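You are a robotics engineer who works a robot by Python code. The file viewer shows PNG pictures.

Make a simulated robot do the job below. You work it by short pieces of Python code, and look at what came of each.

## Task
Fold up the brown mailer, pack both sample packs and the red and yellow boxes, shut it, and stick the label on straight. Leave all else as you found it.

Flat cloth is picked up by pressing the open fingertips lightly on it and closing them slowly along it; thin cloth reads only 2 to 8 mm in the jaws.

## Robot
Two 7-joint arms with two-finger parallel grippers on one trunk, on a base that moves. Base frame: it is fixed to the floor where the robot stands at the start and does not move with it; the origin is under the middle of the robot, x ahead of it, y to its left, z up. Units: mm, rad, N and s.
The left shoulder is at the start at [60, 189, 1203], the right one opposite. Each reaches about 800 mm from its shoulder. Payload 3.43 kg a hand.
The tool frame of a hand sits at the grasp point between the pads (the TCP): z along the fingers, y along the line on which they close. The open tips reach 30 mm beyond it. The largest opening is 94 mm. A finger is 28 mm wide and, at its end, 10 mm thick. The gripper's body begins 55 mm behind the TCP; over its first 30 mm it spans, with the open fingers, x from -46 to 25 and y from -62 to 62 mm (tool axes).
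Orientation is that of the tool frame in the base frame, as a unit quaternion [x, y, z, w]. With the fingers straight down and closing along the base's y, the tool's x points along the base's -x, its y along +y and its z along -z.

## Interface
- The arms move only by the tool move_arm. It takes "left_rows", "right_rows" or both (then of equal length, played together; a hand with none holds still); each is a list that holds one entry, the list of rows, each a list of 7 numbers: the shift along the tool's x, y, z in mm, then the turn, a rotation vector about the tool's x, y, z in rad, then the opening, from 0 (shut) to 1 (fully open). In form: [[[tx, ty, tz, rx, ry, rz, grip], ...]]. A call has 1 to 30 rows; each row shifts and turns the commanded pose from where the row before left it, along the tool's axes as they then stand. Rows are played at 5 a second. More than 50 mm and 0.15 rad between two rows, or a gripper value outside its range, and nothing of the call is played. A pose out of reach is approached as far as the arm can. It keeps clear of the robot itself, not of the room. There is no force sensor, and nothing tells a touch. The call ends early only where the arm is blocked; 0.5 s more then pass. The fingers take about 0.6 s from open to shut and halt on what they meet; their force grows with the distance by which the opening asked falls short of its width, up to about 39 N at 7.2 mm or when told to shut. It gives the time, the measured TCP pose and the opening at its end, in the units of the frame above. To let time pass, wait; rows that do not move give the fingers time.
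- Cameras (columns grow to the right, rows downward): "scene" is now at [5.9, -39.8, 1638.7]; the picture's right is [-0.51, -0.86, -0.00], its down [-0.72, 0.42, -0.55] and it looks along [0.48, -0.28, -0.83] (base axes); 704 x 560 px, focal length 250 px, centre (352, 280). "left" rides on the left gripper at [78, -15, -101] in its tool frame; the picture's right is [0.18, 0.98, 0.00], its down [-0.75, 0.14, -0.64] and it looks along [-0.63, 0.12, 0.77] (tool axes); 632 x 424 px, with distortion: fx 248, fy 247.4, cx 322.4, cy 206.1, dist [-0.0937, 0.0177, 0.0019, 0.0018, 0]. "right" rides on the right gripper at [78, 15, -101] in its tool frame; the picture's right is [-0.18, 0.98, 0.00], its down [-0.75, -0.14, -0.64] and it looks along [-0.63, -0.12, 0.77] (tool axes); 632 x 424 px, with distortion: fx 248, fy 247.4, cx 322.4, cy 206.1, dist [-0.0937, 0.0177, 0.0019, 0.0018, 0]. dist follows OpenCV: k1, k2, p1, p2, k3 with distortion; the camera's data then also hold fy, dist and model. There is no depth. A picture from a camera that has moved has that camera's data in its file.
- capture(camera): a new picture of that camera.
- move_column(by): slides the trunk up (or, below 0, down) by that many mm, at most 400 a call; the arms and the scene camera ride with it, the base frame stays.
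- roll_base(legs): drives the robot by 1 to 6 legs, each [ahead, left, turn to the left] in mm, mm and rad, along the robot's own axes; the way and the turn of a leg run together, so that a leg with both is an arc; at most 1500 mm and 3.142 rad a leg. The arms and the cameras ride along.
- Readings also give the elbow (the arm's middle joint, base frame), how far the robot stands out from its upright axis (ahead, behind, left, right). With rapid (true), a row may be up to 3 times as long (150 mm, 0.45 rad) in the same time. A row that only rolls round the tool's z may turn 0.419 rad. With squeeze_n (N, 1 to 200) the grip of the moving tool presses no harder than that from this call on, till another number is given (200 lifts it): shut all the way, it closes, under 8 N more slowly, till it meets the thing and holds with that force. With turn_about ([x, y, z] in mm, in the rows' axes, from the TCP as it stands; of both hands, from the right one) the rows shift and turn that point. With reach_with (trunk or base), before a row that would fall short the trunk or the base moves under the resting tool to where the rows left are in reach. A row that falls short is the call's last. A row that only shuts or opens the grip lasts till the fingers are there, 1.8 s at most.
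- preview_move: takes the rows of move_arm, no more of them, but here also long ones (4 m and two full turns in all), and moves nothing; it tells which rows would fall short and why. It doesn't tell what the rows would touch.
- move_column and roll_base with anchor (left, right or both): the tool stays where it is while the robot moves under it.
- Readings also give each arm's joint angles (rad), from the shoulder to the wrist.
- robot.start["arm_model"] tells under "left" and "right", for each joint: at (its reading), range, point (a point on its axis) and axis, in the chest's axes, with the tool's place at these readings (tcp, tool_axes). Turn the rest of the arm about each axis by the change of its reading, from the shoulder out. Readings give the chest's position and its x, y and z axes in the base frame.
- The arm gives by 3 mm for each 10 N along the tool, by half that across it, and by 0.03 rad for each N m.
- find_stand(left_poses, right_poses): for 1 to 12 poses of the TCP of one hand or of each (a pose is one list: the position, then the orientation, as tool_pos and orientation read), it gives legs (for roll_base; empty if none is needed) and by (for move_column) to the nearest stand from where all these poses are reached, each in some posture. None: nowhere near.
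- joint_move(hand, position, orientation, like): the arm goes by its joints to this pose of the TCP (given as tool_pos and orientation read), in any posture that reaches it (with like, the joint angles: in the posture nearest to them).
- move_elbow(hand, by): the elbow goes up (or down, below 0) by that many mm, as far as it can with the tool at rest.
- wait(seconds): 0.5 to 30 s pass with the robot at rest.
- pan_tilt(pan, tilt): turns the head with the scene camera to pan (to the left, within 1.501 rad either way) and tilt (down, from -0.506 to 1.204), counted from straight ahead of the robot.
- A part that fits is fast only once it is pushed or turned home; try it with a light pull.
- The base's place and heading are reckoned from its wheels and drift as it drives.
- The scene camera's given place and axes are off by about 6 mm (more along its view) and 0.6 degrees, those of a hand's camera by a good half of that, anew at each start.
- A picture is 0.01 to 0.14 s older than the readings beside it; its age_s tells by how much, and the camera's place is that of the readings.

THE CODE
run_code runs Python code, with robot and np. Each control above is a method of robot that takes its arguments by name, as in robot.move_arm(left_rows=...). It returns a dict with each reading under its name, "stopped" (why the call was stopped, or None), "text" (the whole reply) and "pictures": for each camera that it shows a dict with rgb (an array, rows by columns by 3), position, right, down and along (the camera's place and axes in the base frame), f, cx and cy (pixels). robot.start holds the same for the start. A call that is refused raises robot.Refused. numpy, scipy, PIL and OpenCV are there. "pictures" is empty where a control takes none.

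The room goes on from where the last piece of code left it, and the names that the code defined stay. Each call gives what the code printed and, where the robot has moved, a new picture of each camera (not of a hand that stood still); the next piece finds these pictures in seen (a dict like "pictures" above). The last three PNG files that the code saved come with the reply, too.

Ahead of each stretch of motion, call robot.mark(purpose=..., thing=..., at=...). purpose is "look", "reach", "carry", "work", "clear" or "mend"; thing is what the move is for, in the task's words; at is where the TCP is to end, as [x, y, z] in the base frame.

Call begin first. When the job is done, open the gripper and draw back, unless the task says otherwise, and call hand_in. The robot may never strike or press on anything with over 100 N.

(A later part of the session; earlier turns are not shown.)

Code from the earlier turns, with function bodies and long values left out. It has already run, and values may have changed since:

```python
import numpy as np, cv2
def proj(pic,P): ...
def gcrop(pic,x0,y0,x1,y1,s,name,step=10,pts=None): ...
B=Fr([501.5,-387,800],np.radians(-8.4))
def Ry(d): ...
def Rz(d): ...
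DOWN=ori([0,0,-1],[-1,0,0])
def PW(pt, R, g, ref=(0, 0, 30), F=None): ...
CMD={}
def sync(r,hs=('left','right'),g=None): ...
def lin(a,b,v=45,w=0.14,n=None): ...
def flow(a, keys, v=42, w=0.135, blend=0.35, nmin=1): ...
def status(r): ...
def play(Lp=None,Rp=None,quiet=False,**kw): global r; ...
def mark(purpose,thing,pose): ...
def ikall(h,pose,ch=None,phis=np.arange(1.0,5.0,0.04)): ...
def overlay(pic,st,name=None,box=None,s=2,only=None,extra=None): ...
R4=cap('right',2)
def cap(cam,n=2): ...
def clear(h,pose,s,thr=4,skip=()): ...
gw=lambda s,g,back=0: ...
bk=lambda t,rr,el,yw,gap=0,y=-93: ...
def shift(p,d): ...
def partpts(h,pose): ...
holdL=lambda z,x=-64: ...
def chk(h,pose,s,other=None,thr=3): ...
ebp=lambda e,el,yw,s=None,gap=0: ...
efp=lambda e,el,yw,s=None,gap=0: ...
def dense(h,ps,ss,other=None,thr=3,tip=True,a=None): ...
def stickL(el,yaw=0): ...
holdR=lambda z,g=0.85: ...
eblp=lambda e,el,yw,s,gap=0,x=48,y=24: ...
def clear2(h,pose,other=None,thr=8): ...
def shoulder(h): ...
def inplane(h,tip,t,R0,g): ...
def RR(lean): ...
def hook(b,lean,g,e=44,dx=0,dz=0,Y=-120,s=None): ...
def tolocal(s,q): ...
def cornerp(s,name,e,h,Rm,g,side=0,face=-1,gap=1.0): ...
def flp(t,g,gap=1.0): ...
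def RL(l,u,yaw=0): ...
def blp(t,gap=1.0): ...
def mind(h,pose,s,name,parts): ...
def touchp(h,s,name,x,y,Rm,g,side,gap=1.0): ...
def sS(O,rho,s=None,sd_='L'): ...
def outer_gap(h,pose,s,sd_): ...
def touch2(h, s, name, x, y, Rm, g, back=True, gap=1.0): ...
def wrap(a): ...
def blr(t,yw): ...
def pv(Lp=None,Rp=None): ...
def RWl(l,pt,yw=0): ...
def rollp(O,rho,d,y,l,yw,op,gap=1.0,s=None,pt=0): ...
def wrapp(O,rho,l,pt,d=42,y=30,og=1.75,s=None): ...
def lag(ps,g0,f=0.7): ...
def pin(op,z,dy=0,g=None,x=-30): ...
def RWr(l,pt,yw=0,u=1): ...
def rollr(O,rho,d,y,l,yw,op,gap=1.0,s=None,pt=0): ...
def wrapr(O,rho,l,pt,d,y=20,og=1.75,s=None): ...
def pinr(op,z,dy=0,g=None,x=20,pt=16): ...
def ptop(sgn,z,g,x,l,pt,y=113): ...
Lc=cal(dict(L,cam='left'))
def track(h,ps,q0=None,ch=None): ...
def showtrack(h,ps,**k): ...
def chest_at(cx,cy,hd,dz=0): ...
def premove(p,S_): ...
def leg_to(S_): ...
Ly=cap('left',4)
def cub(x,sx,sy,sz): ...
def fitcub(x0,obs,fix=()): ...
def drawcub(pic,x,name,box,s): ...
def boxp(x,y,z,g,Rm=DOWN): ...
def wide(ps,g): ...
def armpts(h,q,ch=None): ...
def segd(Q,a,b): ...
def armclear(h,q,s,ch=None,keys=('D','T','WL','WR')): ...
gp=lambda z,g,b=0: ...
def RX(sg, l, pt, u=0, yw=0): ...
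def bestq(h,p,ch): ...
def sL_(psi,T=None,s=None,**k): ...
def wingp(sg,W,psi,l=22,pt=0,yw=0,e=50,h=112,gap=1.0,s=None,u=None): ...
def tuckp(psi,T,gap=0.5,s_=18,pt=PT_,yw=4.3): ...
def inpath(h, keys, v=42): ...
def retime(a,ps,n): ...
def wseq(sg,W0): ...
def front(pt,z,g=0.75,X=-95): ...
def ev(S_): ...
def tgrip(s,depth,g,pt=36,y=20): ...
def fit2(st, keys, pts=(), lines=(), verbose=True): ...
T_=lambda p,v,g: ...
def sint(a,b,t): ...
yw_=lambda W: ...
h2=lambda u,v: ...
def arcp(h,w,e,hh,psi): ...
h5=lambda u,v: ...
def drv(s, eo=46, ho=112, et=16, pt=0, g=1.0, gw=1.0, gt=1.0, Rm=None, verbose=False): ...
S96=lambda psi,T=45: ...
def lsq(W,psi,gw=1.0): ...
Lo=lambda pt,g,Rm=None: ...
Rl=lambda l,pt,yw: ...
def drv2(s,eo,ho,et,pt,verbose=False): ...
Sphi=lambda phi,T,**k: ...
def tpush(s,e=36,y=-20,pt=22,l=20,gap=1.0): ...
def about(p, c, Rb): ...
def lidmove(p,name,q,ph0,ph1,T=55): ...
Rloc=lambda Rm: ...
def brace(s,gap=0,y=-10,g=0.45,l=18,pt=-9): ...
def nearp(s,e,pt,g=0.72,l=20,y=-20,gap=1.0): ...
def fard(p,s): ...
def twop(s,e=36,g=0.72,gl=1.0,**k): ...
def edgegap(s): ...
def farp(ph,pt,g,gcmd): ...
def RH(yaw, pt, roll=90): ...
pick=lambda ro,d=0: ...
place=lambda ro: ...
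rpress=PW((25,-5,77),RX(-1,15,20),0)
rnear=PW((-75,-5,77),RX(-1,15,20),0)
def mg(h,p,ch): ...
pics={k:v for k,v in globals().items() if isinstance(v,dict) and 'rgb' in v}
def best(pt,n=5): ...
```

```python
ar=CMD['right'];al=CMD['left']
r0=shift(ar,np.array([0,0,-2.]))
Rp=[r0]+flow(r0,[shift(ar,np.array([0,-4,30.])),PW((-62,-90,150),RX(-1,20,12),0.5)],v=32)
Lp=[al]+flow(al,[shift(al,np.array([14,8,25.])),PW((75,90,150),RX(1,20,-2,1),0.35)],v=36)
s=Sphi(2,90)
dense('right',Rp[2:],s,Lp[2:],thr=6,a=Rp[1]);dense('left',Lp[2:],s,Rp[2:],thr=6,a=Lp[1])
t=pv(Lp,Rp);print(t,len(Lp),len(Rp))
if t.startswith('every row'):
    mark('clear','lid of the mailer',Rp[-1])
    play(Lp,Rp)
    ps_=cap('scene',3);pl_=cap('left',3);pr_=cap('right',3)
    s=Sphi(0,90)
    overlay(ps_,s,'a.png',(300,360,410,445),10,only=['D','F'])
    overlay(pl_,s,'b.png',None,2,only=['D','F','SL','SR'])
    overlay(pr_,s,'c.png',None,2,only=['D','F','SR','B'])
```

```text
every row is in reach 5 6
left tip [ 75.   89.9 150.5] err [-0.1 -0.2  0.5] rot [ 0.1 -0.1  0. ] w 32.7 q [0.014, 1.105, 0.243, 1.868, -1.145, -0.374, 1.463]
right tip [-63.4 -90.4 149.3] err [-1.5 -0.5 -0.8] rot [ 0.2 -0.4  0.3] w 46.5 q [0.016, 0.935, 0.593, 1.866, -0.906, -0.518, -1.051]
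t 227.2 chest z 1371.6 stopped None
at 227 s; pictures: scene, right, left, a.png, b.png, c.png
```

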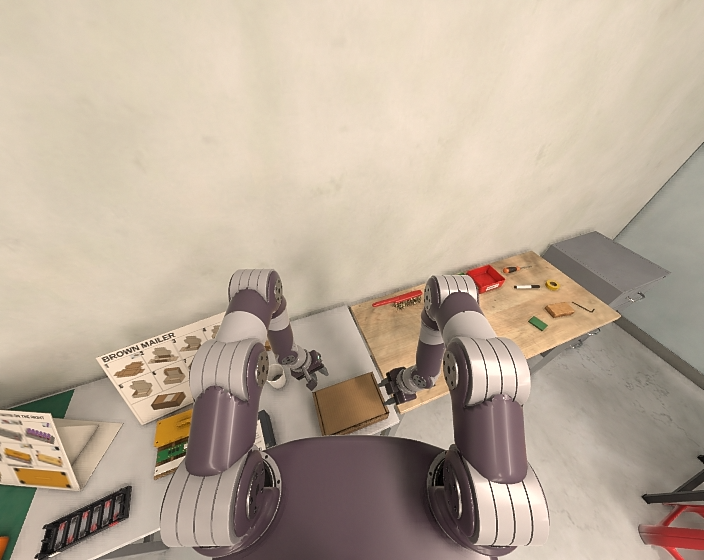

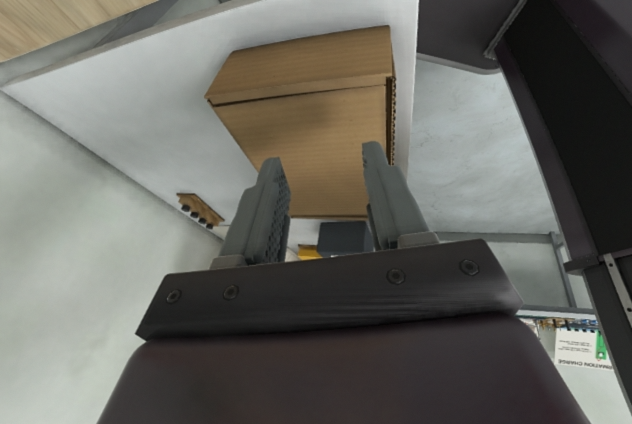

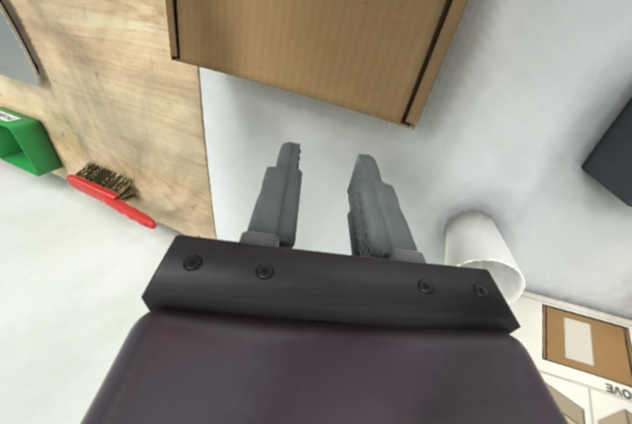

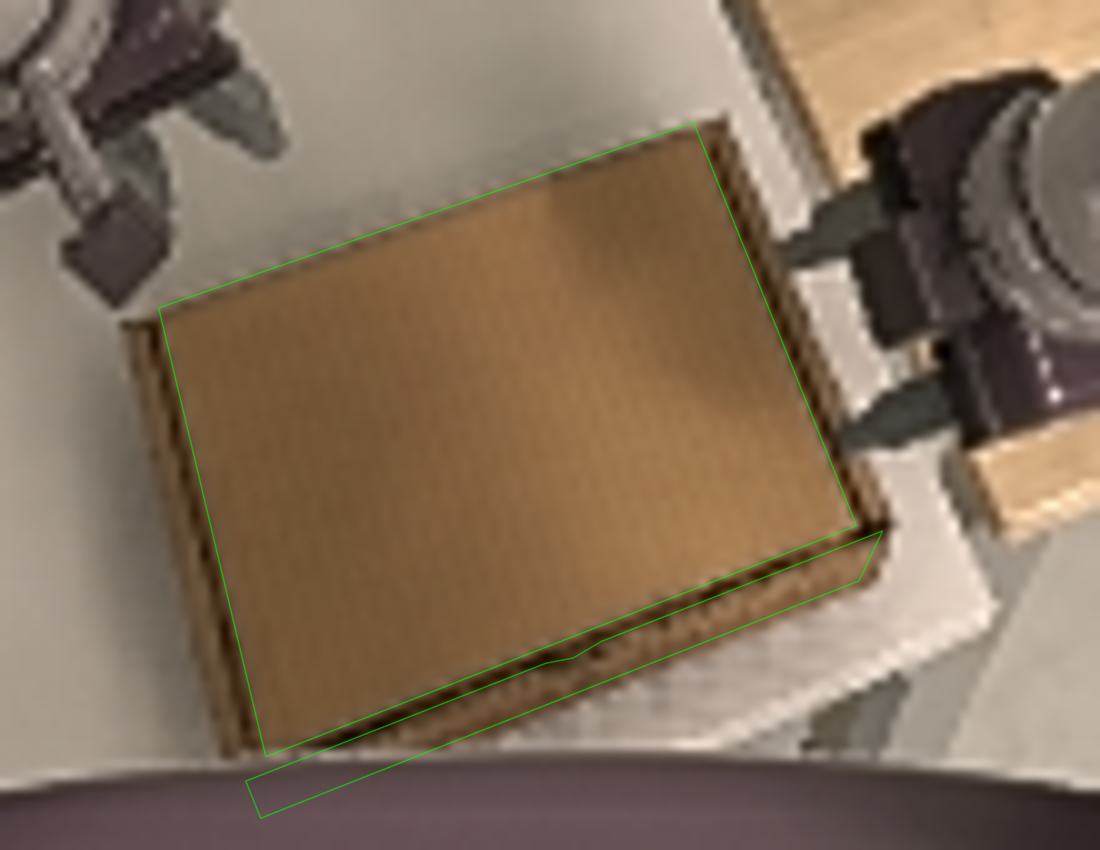

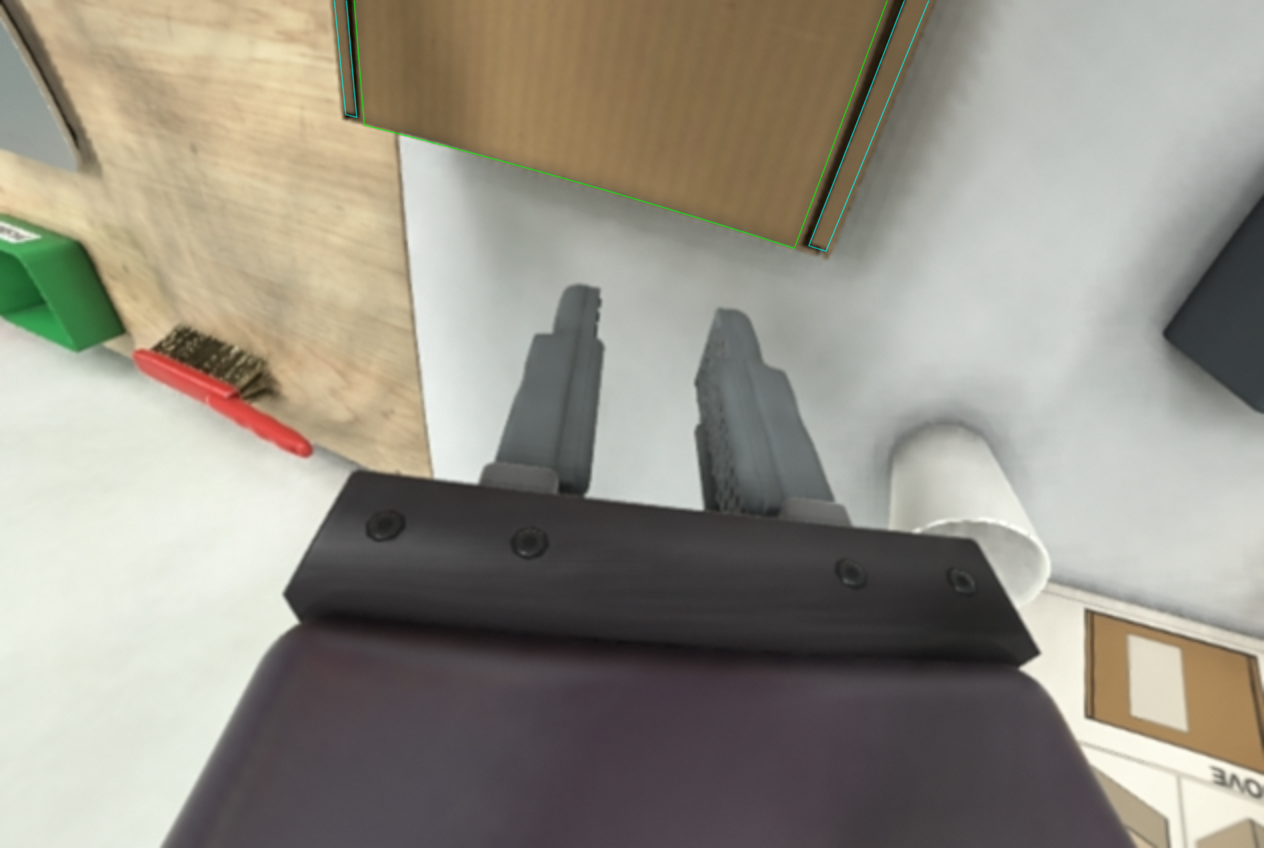

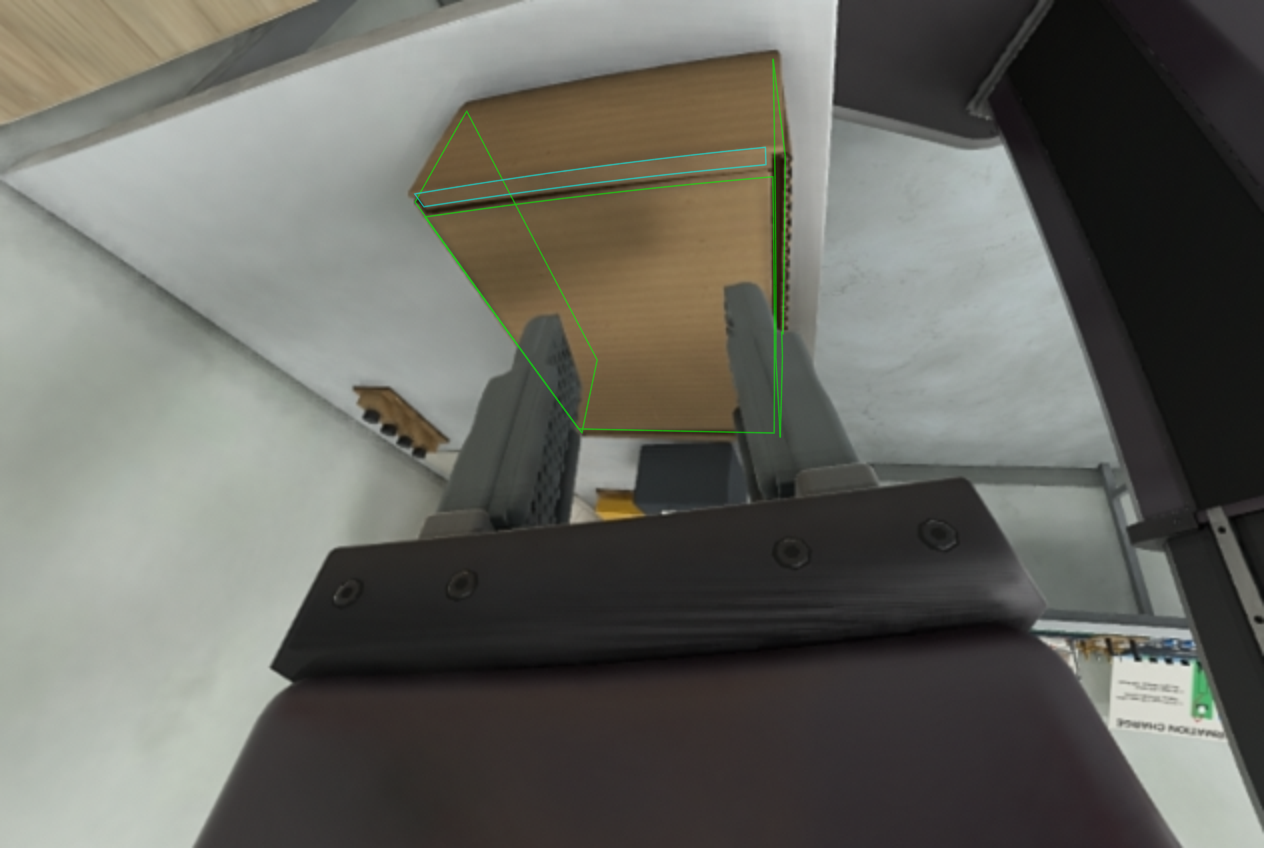

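```python
K=np.array([[248,0,322.4],[0,247.4,206.1],[0,0,1.]]);Dc=np.array([-0.0937,0.0177,0.0019,0.0018,0])
und=lambda P:cv2.undistortPoints(np.array(P,float).reshape(-1,1,2),K,Dc).reshape(-1,2)
def onlid(br,lab):
    # upside-down view: picture's top-left = board's bottom-right = box front right
    Hm,_=cv2.findHomography(und([h2(*x) for x in br]),np.array([(-78,-119.5),(-78,119.5),(78,119.5),(78,-119.5)],float))
    Q=cv2.perspectiveTransform(und([h2(*x) for x in lab]).reshape(-1,1,2),Hm).reshape(-1,2);print(np.round(Q,1).tolist(),Q.mean(0))
onlid([(1013,535),(1170,578),(1172,683),(1007,637)],[(1048,557),(1099,571),(1098,645),(1046,632)])
onlid([(1014,509),(1185,553),(1192,662),(1011,614)],[(1055,533),(1110,547),(1111,624),(1053,609)])
gcrop(pl_,520,285,632,424,8,'a.png',10)
ch=chest_at(-550,100,-5,0)
print(mg('left',pick(90),ch),mg('left',pick(90,60),ch),mg('left',place(90),ch),mg('right',rpress,ch),mg('right',rnear,ch),leg_to((-550,100,-5)))
```

```text
[[-58.6, -65.4], [-58.6, 12.1], [53.0, 12.9], [55.0, -63.5]] [ -2.3 -26. ]
[[-57.3, -61.8], [-57.6, 15.0], [55.0, 14.6], [55.3, -63.5]] [ -1.2 -23.9]
0.37(j6 -1.6) 0.28(j6 -1.7) 0.76(j6 -1.2) 0.78(j6 -0.2) 1.05(j6 -0.3) [-200.3660531352667, -64.03250808381577, 0.26512588023275985]
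at 227 s; pictures: a.png
```

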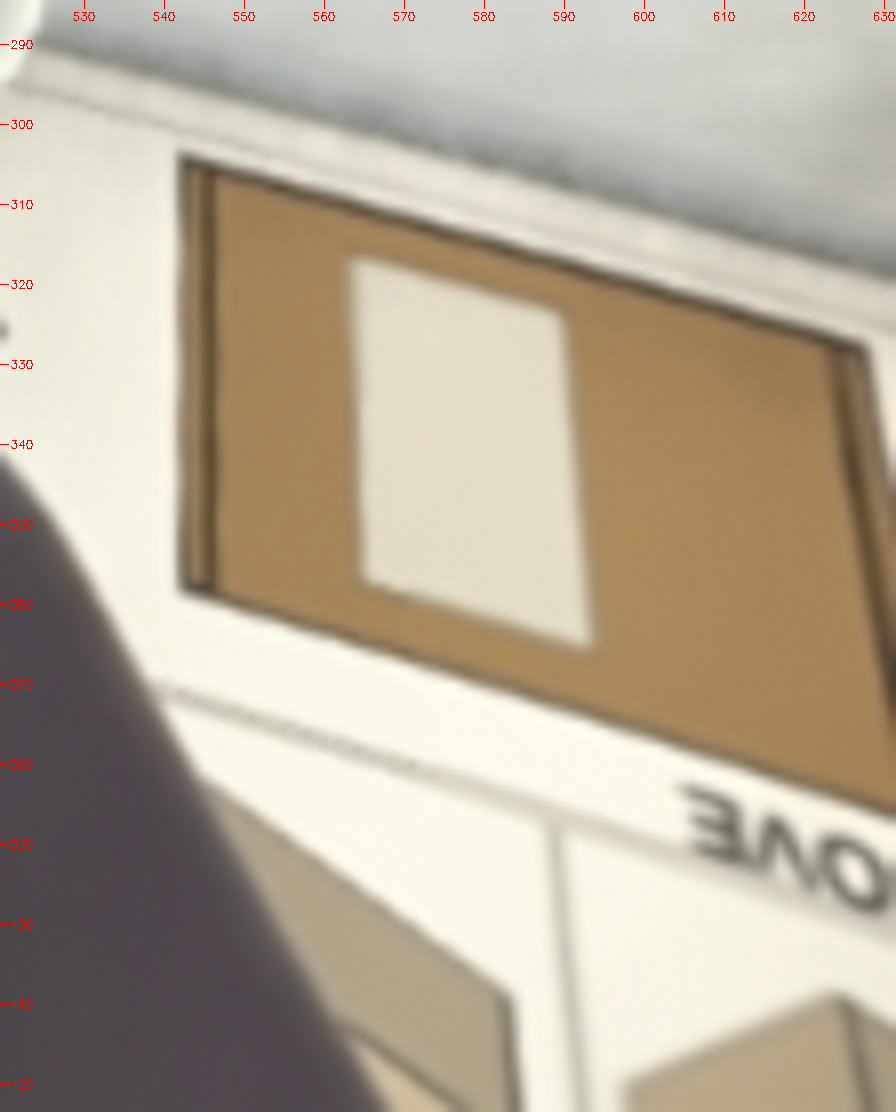

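```python
st=dict(Sphi(0,90))
mark('reach','label',pick(90))
r=robot.roll_base(legs=[leg_to((-550,100,-5))]);sync(r);status(r)
print(r['robot x, y, heading'])
ps_=cap('scene',4);pl_=cap('left',3);pr_=cap('right',3)
LAB=[(-84,314.5,77),(-96,386,83),(22,404,75),(30,329,74.5)]
overlay(ps_,st,'a.png',(200,300,440,460),5,only=['D','F'],extra=[LAB])
overlay(pl_,st,'b.png',None,2,only=['D','F','SL','SR'],extra=[LAB])
overlay(pr_,st,'c.png',None,2,only=['D','F','SR','B'],extra=[LAB])
```

```text
left tip [-142.9  181.   151.4] err [0. 0. 0.] rot [0. 0. 0.] w 32.7 q [0.014, 1.103, 0.244, 1.869, -1.145, -0.374, 1.463]
right tip [-228.2  -28.9  150.2] err [0. 0. 0.] rot [0. 0. 0.] w 46.5 q [0.012, 0.937, 0.595, 1.864, -0.901, -0.518, -1.052]
t 229.3 chest z 1371.1 stopped None
[-29.1, -201.5, -0.235]
at 229 s; pictures: scene, right, left, a.png, b.png, c.png
```

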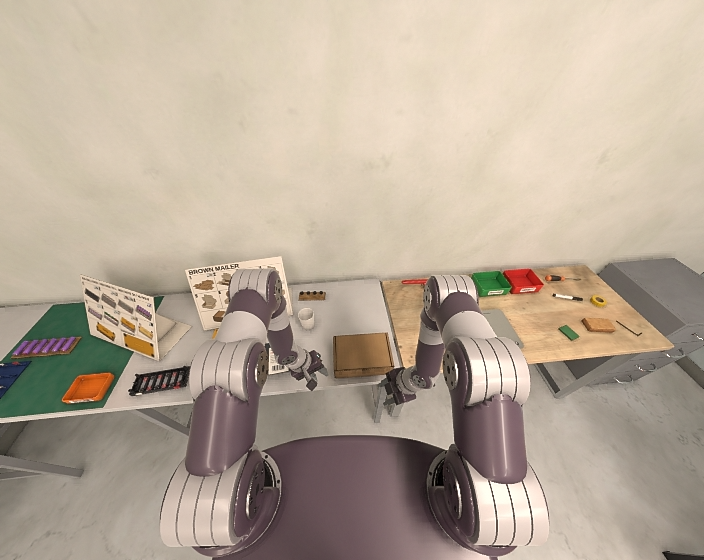

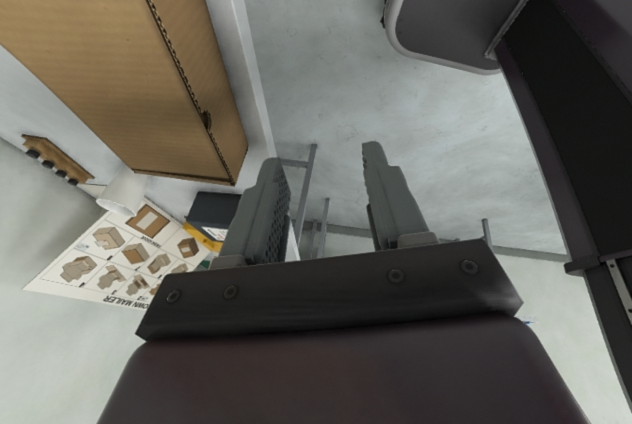

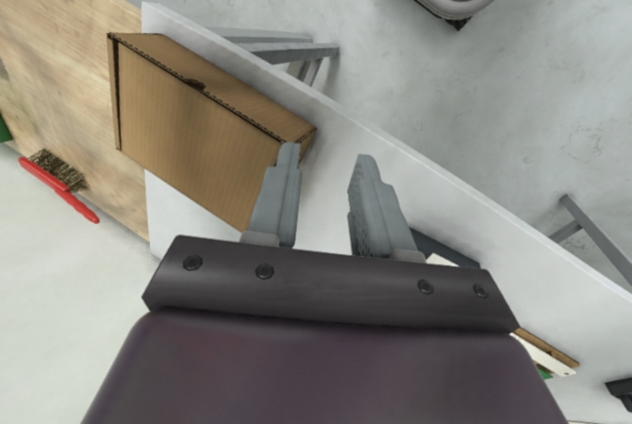

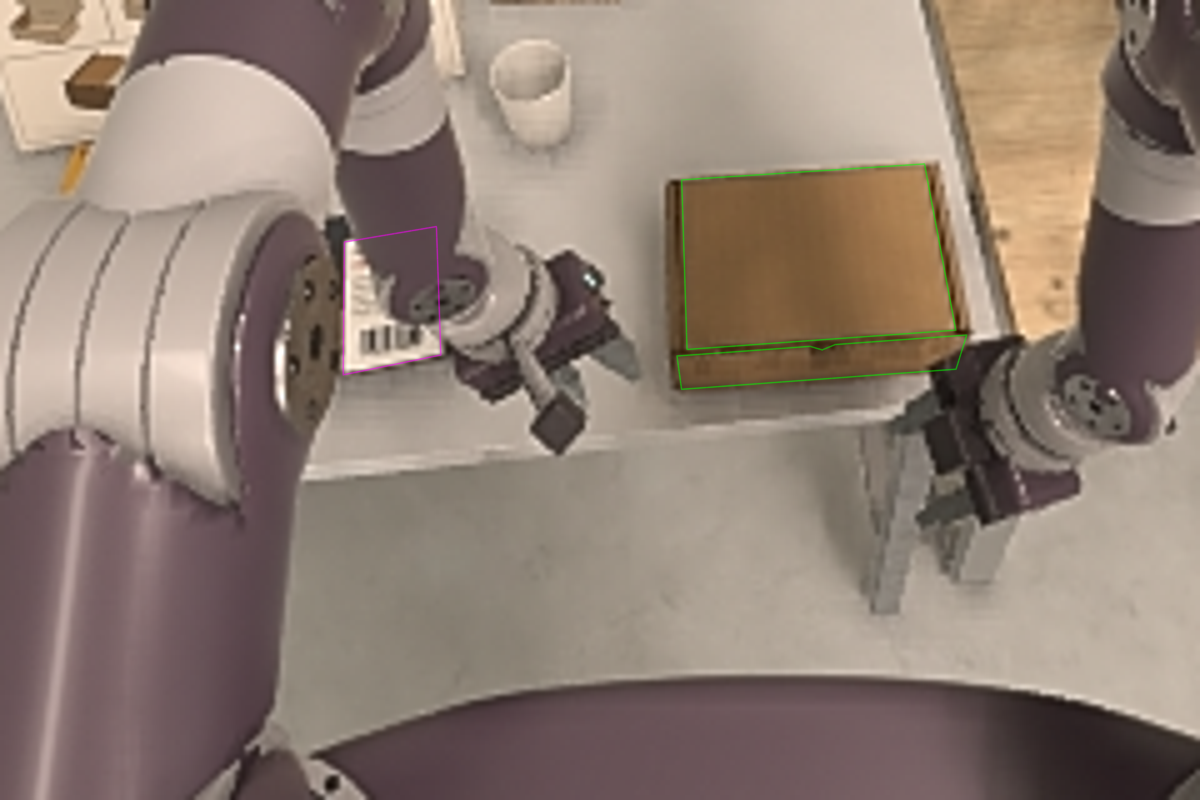

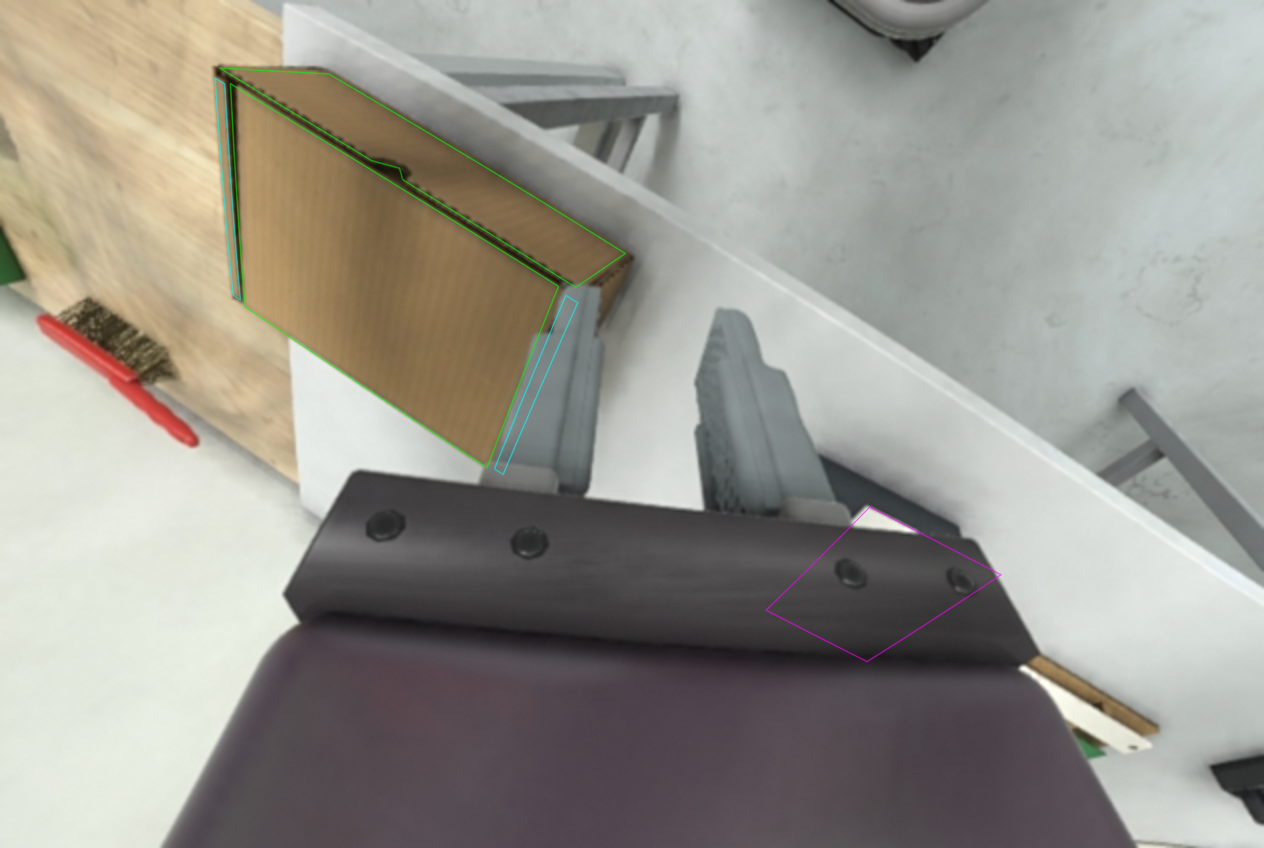

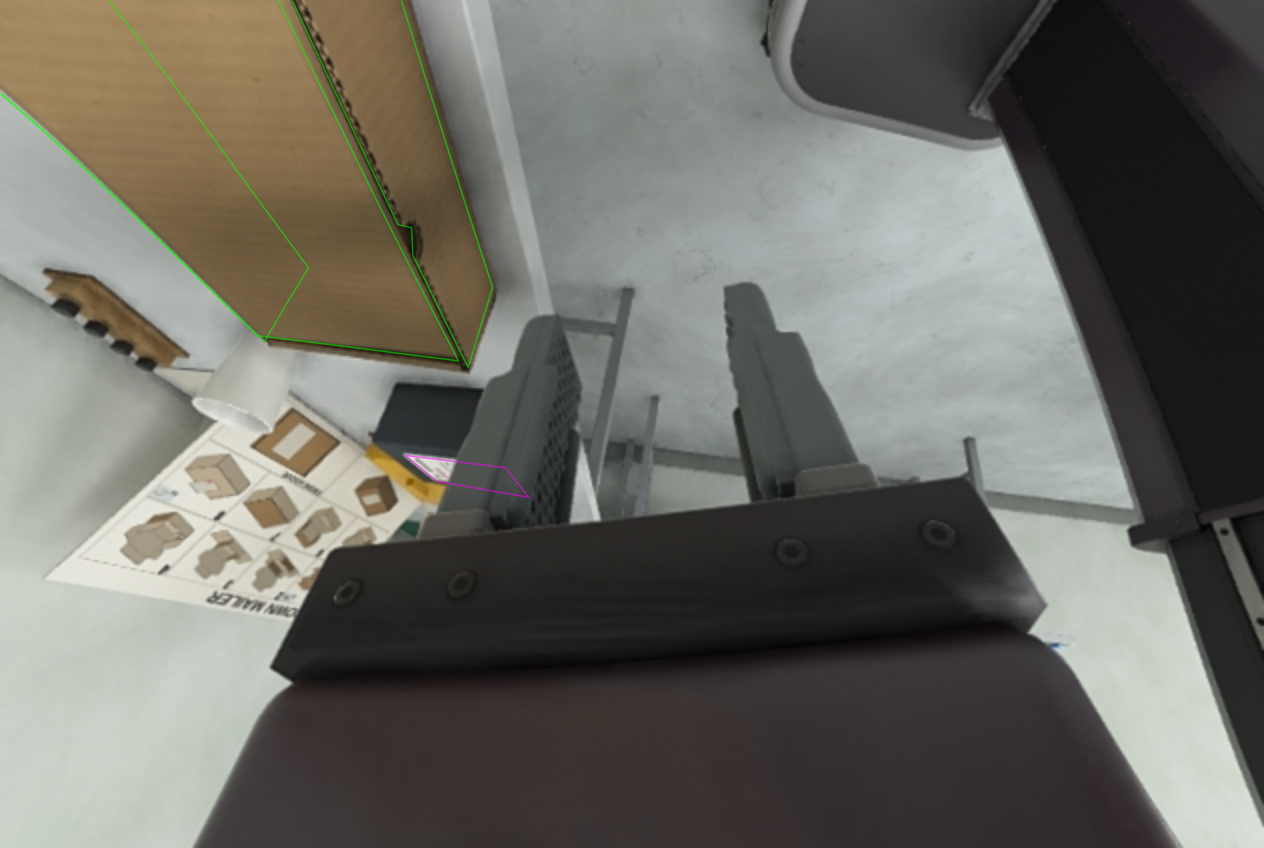

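```python
al=CMD['left'];ar=CMD['right']
LYAW=7.5;lc=np.array([-90,350.3,79.5]);ld=Rz(LYAW)@[1,0,0]
pre=PW(lc-ld*30,RH(LYAW,89,90),0.36)
mid=lin(al,pre,n=10)[5];mid=(mid[0]+B.R@np.array([-18,0,0.]),mid[1],0.36)
Lp=flow(al,[mid,pre],v=40,w=0.14)
park=PW((-5,-88,160),RX(-1,20,18),0)
Rp=retime(ar,flow(ar,[PW((-120,-70,165),RX(-1,20,15),0.2),park]),len(Lp)-3)
dense('left',Lp,st,Rp,thr=12);dense('right',Rp,st,Lp,thr=12)
print(len(Lp),pv(Lp,Rp));showtrack('left',Lp);showtrack('right',Rp[::3])
```

```text
17 every row is in reach
[-144.  193.  145.] 0.35 [-0.02  1.    0.43  1.78 -0.85 -0.32  1.13]
[-144.  204.  139.] 0.35 [-0.06  0.9   0.64  1.68 -0.48 -0.29  0.72]
[-144.  216.  133.] 0.35 [-0.1   0.89  0.69  1.68 -0.09 -0.35  0.29]
[-144.  227.  127.] 0.35 [-0.14  0.89  0.75  1.66  0.17 -0.44  0.  ]
[-144.  238.  122.] 0.35 [-0.17  0.94  0.75  1.68  0.32 -0.57 -0.18]
[-144.  249.  118.] 0.36 [-0.21  0.95  0.82  1.63  0.43 -0.69 -0.32]
[-144.  260.  113.] 0.36 [-0.25  0.98  0.89  1.57  0.51 -0.81 -0.43]
[-144.  270.  109.] 0.36 [-0.27  1.02  0.95  1.51  0.57 -0.94 -0.52]
[-144.  280.  105.] 0.36 [-0.3   1.09  0.98  1.44  0.62 -1.06 -0.6 ]
[-144.  289.  102.] 0.36 [-0.31  1.18  0.99  1.38  0.65 -1.2  -0.68]
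[-141.  299.   99.] 0.36 [-0.3   1.27  1.01  1.3   0.65 -1.32 -0.77]
[-137.  308.   95.] 0.36 [-0.27  1.36  1.04  1.18  0.63 -1.43 -0.87]
[-133.  316.   92.] 0.36 [-0.21  1.44  1.08  1.03  0.58 -1.53 -1.  ]
[-129.  324.   89.] 0.36 [-0.12  1.54  1.13  0.85  0.48 -1.62 -1.14]
[-126.  332.   86.] 0.36 [ 0.    1.65  1.12  0.71  0.33 -1.7  -1.29]
[-123.  339.   83.] 0.36 [ 0.16  1.78  1.1   0.55  0.13 -1.74 -1.45]
[-120.  346.   80.] 0.36 [ 0.33  1.91  1.04  0.38 -0.11 -1.75 -1.59]
[-213.  -35.  152.] 0.46 [ 0.03  0.95  0.56  1.85 -0.93 -0.51 -1.  ]
[-166.  -52.  159.] 0.33 [ 0.06  0.96  0.51  1.78 -1.02 -0.47 -0.79]
[-119.  -69.  164.] 0.20 [ 0.08  0.99  0.44  1.69 -1.13 -0.42 -0.58]
[-70. -78. 163.] 0.11 [ 0.08  1.13  0.24  1.63 -1.33 -0.39 -0.34]
[-21. -85. 161.] 0.03 [ 0.08  1.27  0.06  1.52 -1.61 -0.38 -0.02]
at 229 s; pictures: scene
```

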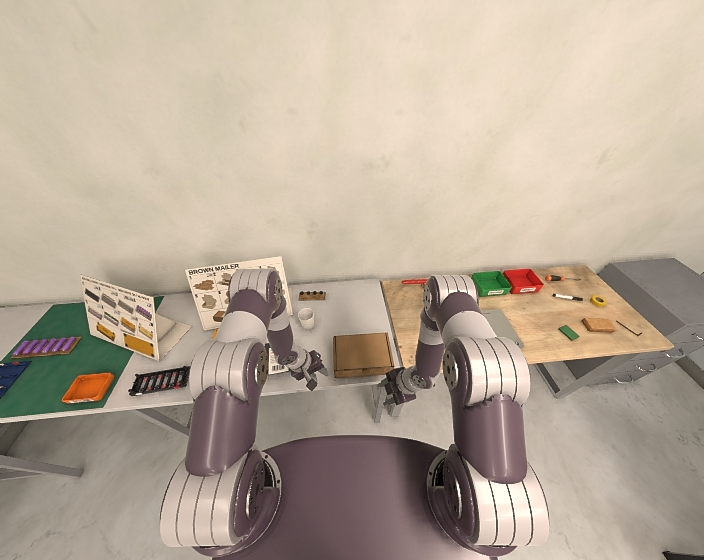

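```python
mark('reach','label',pick(90))
play(Lp,Rp)
ps_=cap('scene',4);pl_=cap('left',4);pr_=cap('right',4)
overlay(ps_,st,'a.png',(160,240,440,440),4.3,only=['D','F'],extra=[LAB])
overlay(pl_,st,'b.png',None,2,only=['D','F','SL','SR'],extra=[LAB])
overlay(pr_,st,'c.png',None,2,only=['D','F','SR','B'],extra=[LAB])
```

```text
left tip [-119.6  345.9   80. ] err [ 0.1 -0.5  0.6] rot [0.1 0.2 0.1] w 33.9 q [0.342, 1.977, 0.719, 0.787, -0.127, -1.892, -1.616]
right tip [ -3.  -88.1 159.5] err [ 2.1 -0.1 -0.4] rot [-0.1  0.3  0.3] w 0.2 q [0.077, 1.33, -0.009, 1.487, -1.728, -0.384, 0.108]
t 233.7 chest z 1371.5 stopped None
at 234 s; pictures: scene, right, left, a.png, b.png, c.png
```

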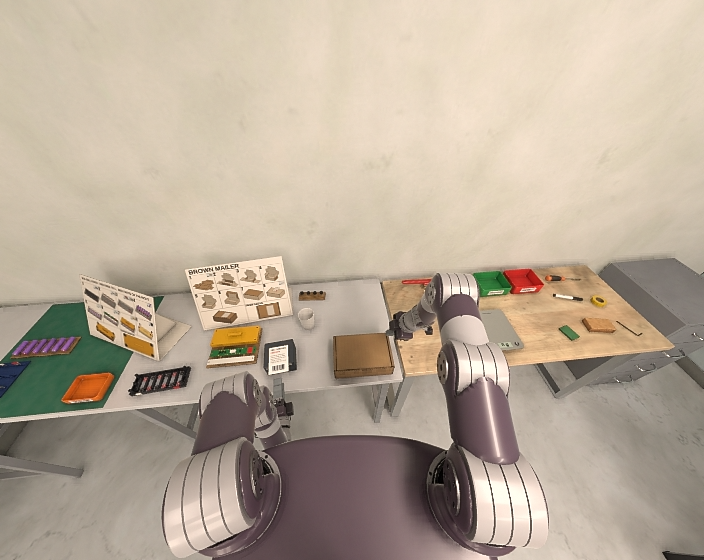

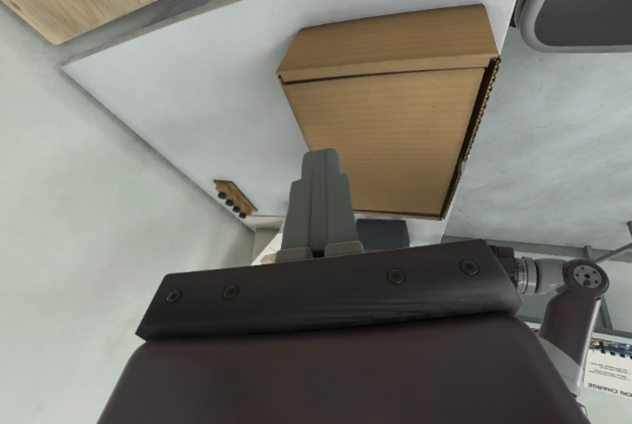

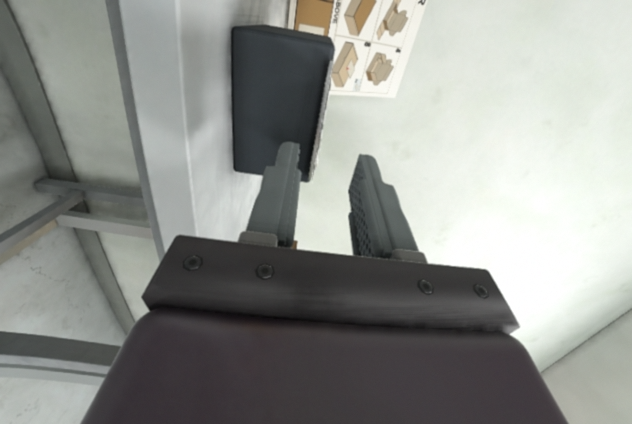

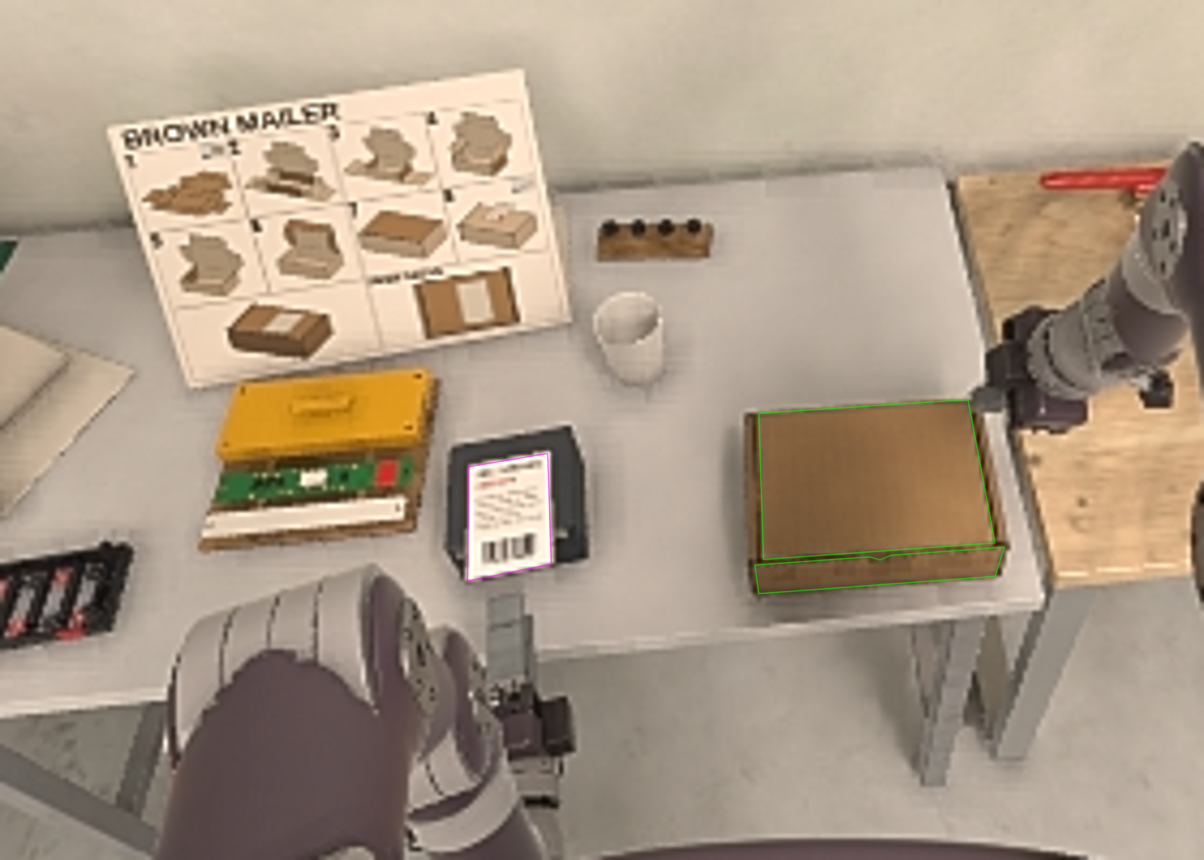

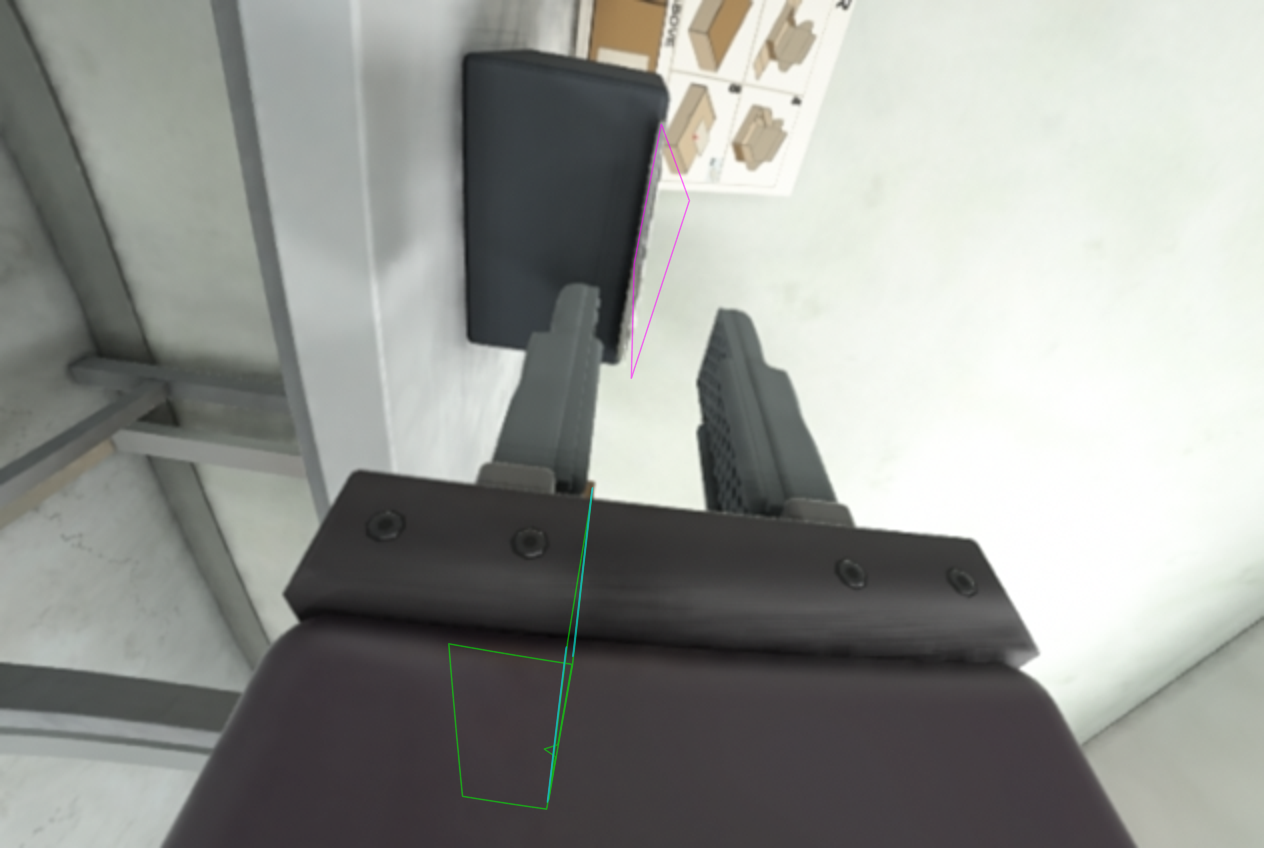

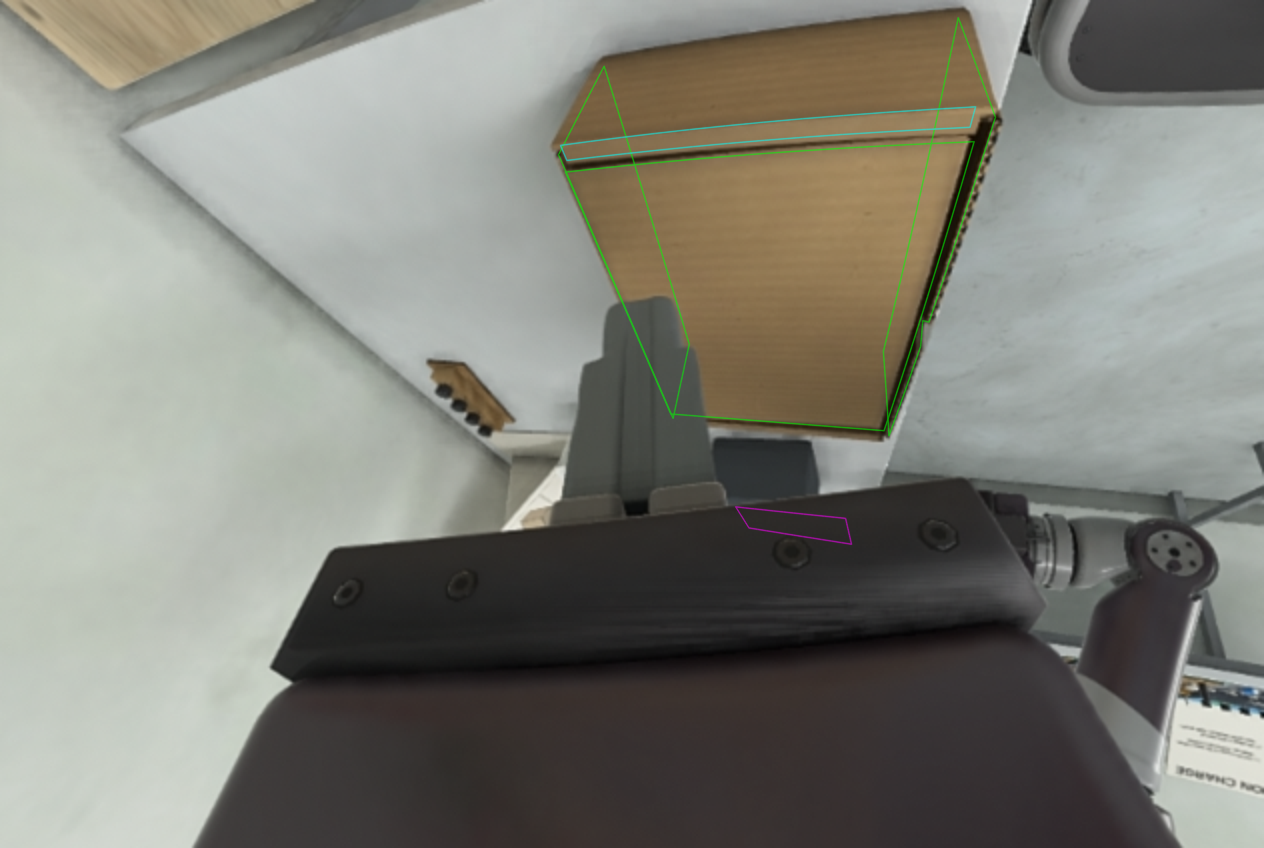

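```python
pl_=cap('left',10)
a=pl_['rgb'].astype(float);b=np.clip((a-150)*2.4,0,255).astype('uint8')
gcrop(dict(pl_,rgb=b),280,40,380,210,6,'a.png',10)
gcrop(pl_,280,40,380,210,6,'b.png',10)
for z in(72,74,76,80,84):
    print(z,[np.round(proj(B.pic(pl_),np.array([x,y,z],float))[0],1).tolist() for x,y in((-84,314.5),(-96,386),(-60,400),(-48,305))])
gcrop(ps_,255,330,305,385,18,'c.png',5)
```

```text
72 [[309.0, 187.6], [326.8, 96.4], [329.3, 69.3], [308.8, 178.4]]
74 [[311.5, 188.0], [330.0, 97.0], [332.0, 69.8], [310.9, 178.7]]
76 [[313.9, 188.4], [333.2, 97.6], [334.7, 70.4], [313.0, 179.1]]
80 [[318.9, 189.2], [339.5, 98.9], [340.1, 71.5], [317.1, 179.8]]
84 [[323.8, 190.0], [345.8, 100.1], [345.5, 72.6], [321.3, 180.4]]
at 234 s; pictures: a.png, b.png, c.png
```

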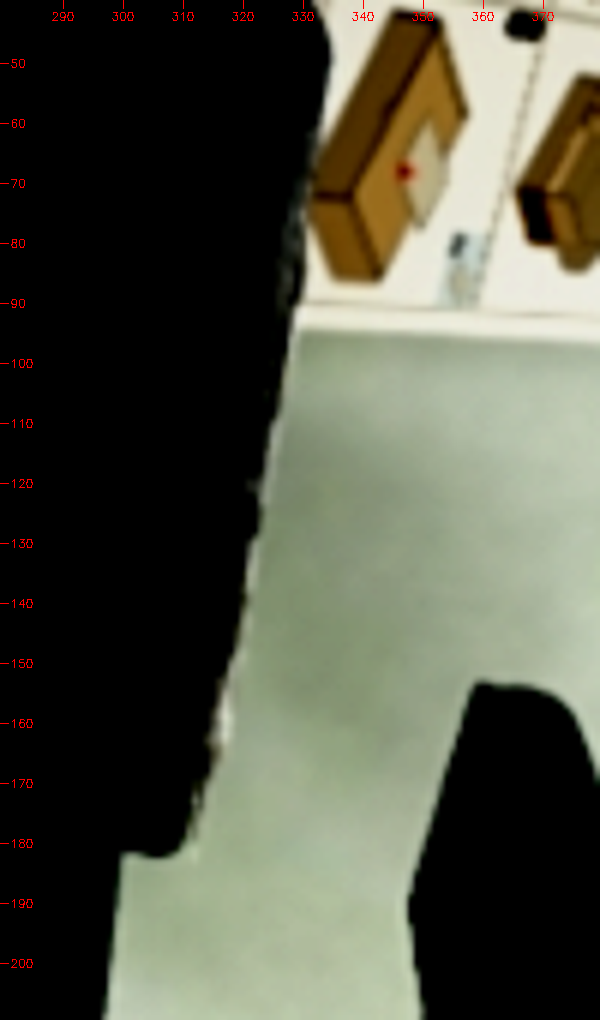

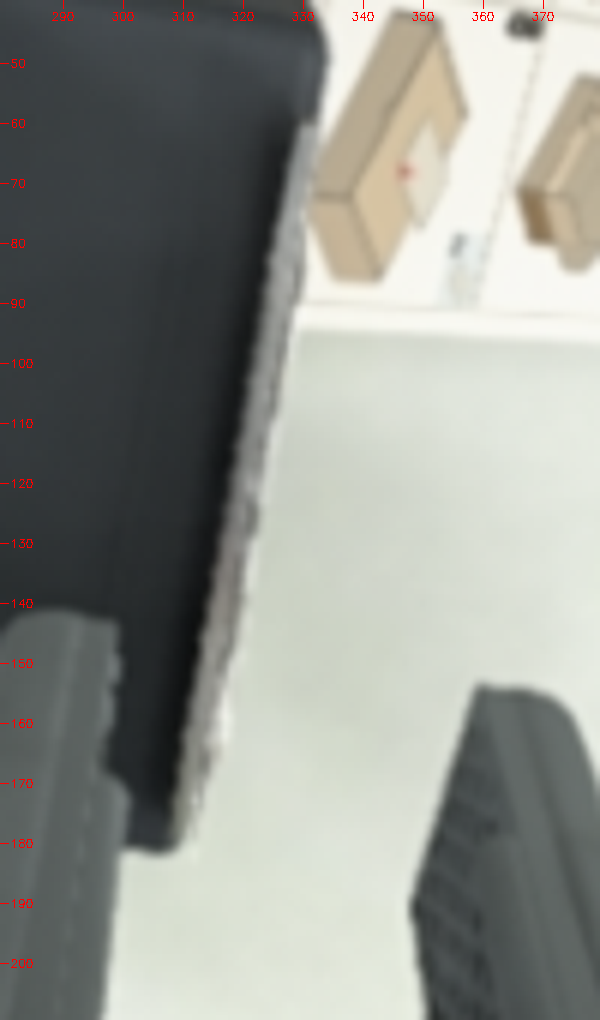

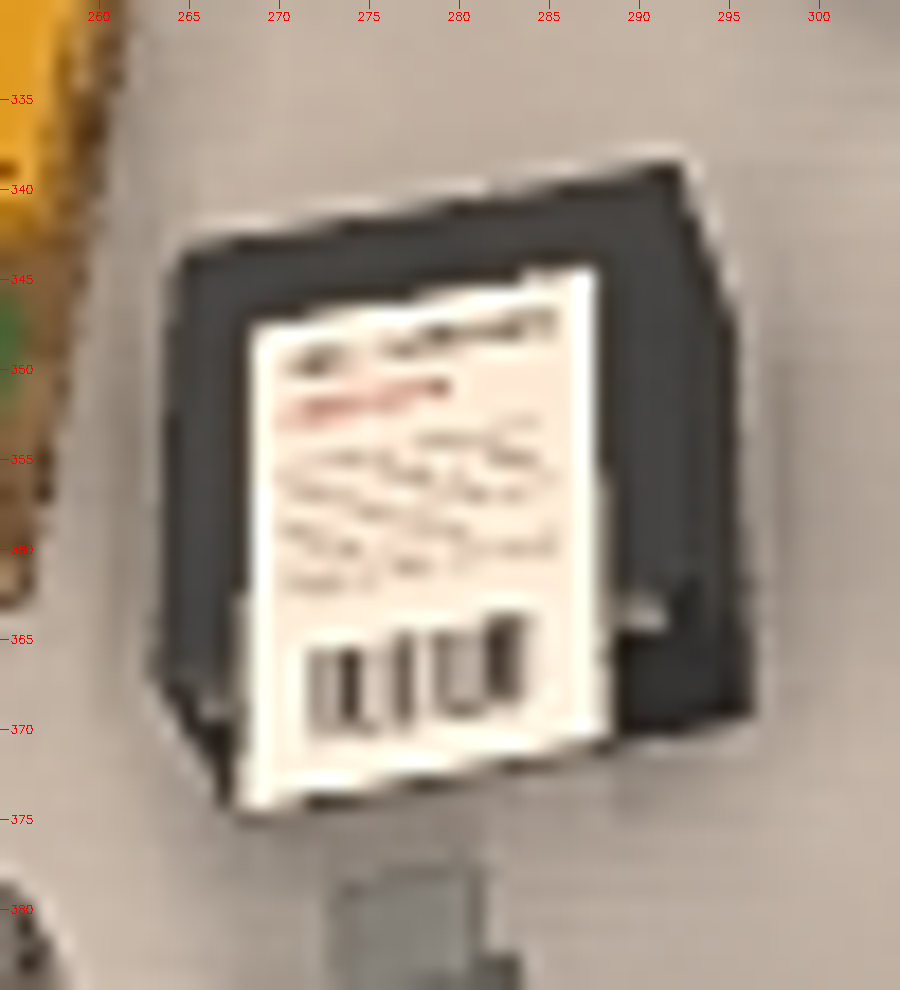

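```python
print(CMD)
pL=cap('left',1); pS=cap('scene',1); pR=cap('right',1)
from PIL import Image
Image.fromarray(pL['rgb']).resize((1264,848),Image.LANCZOS).save('L.png')
Image.fromarray(pS['rgb']).resize((1408,1120),Image.LANCZOS).save('S.png')
Image.fromarray(pR['rgb']).resize((1264,848),Image.LANCZOS).save('R.png')
```

```text
{'left': (array([403.7, -26.4, 880. ]), array([[ 0.,  0.,  1.],
       [ 1., -0., -0.],
       [ 0.,  1., -0.]]), 0.36), 'right': (array([ 473.1, -481.6,  986.8]), array([[-0.1, -0.9,  0.4],
       [-0.9,  0.2,  0.3],
       [-0.3, -0.3, -0.9]]), np.float64(0.0))}
at 234 s; pictures: L.png, S.png, R.png
```

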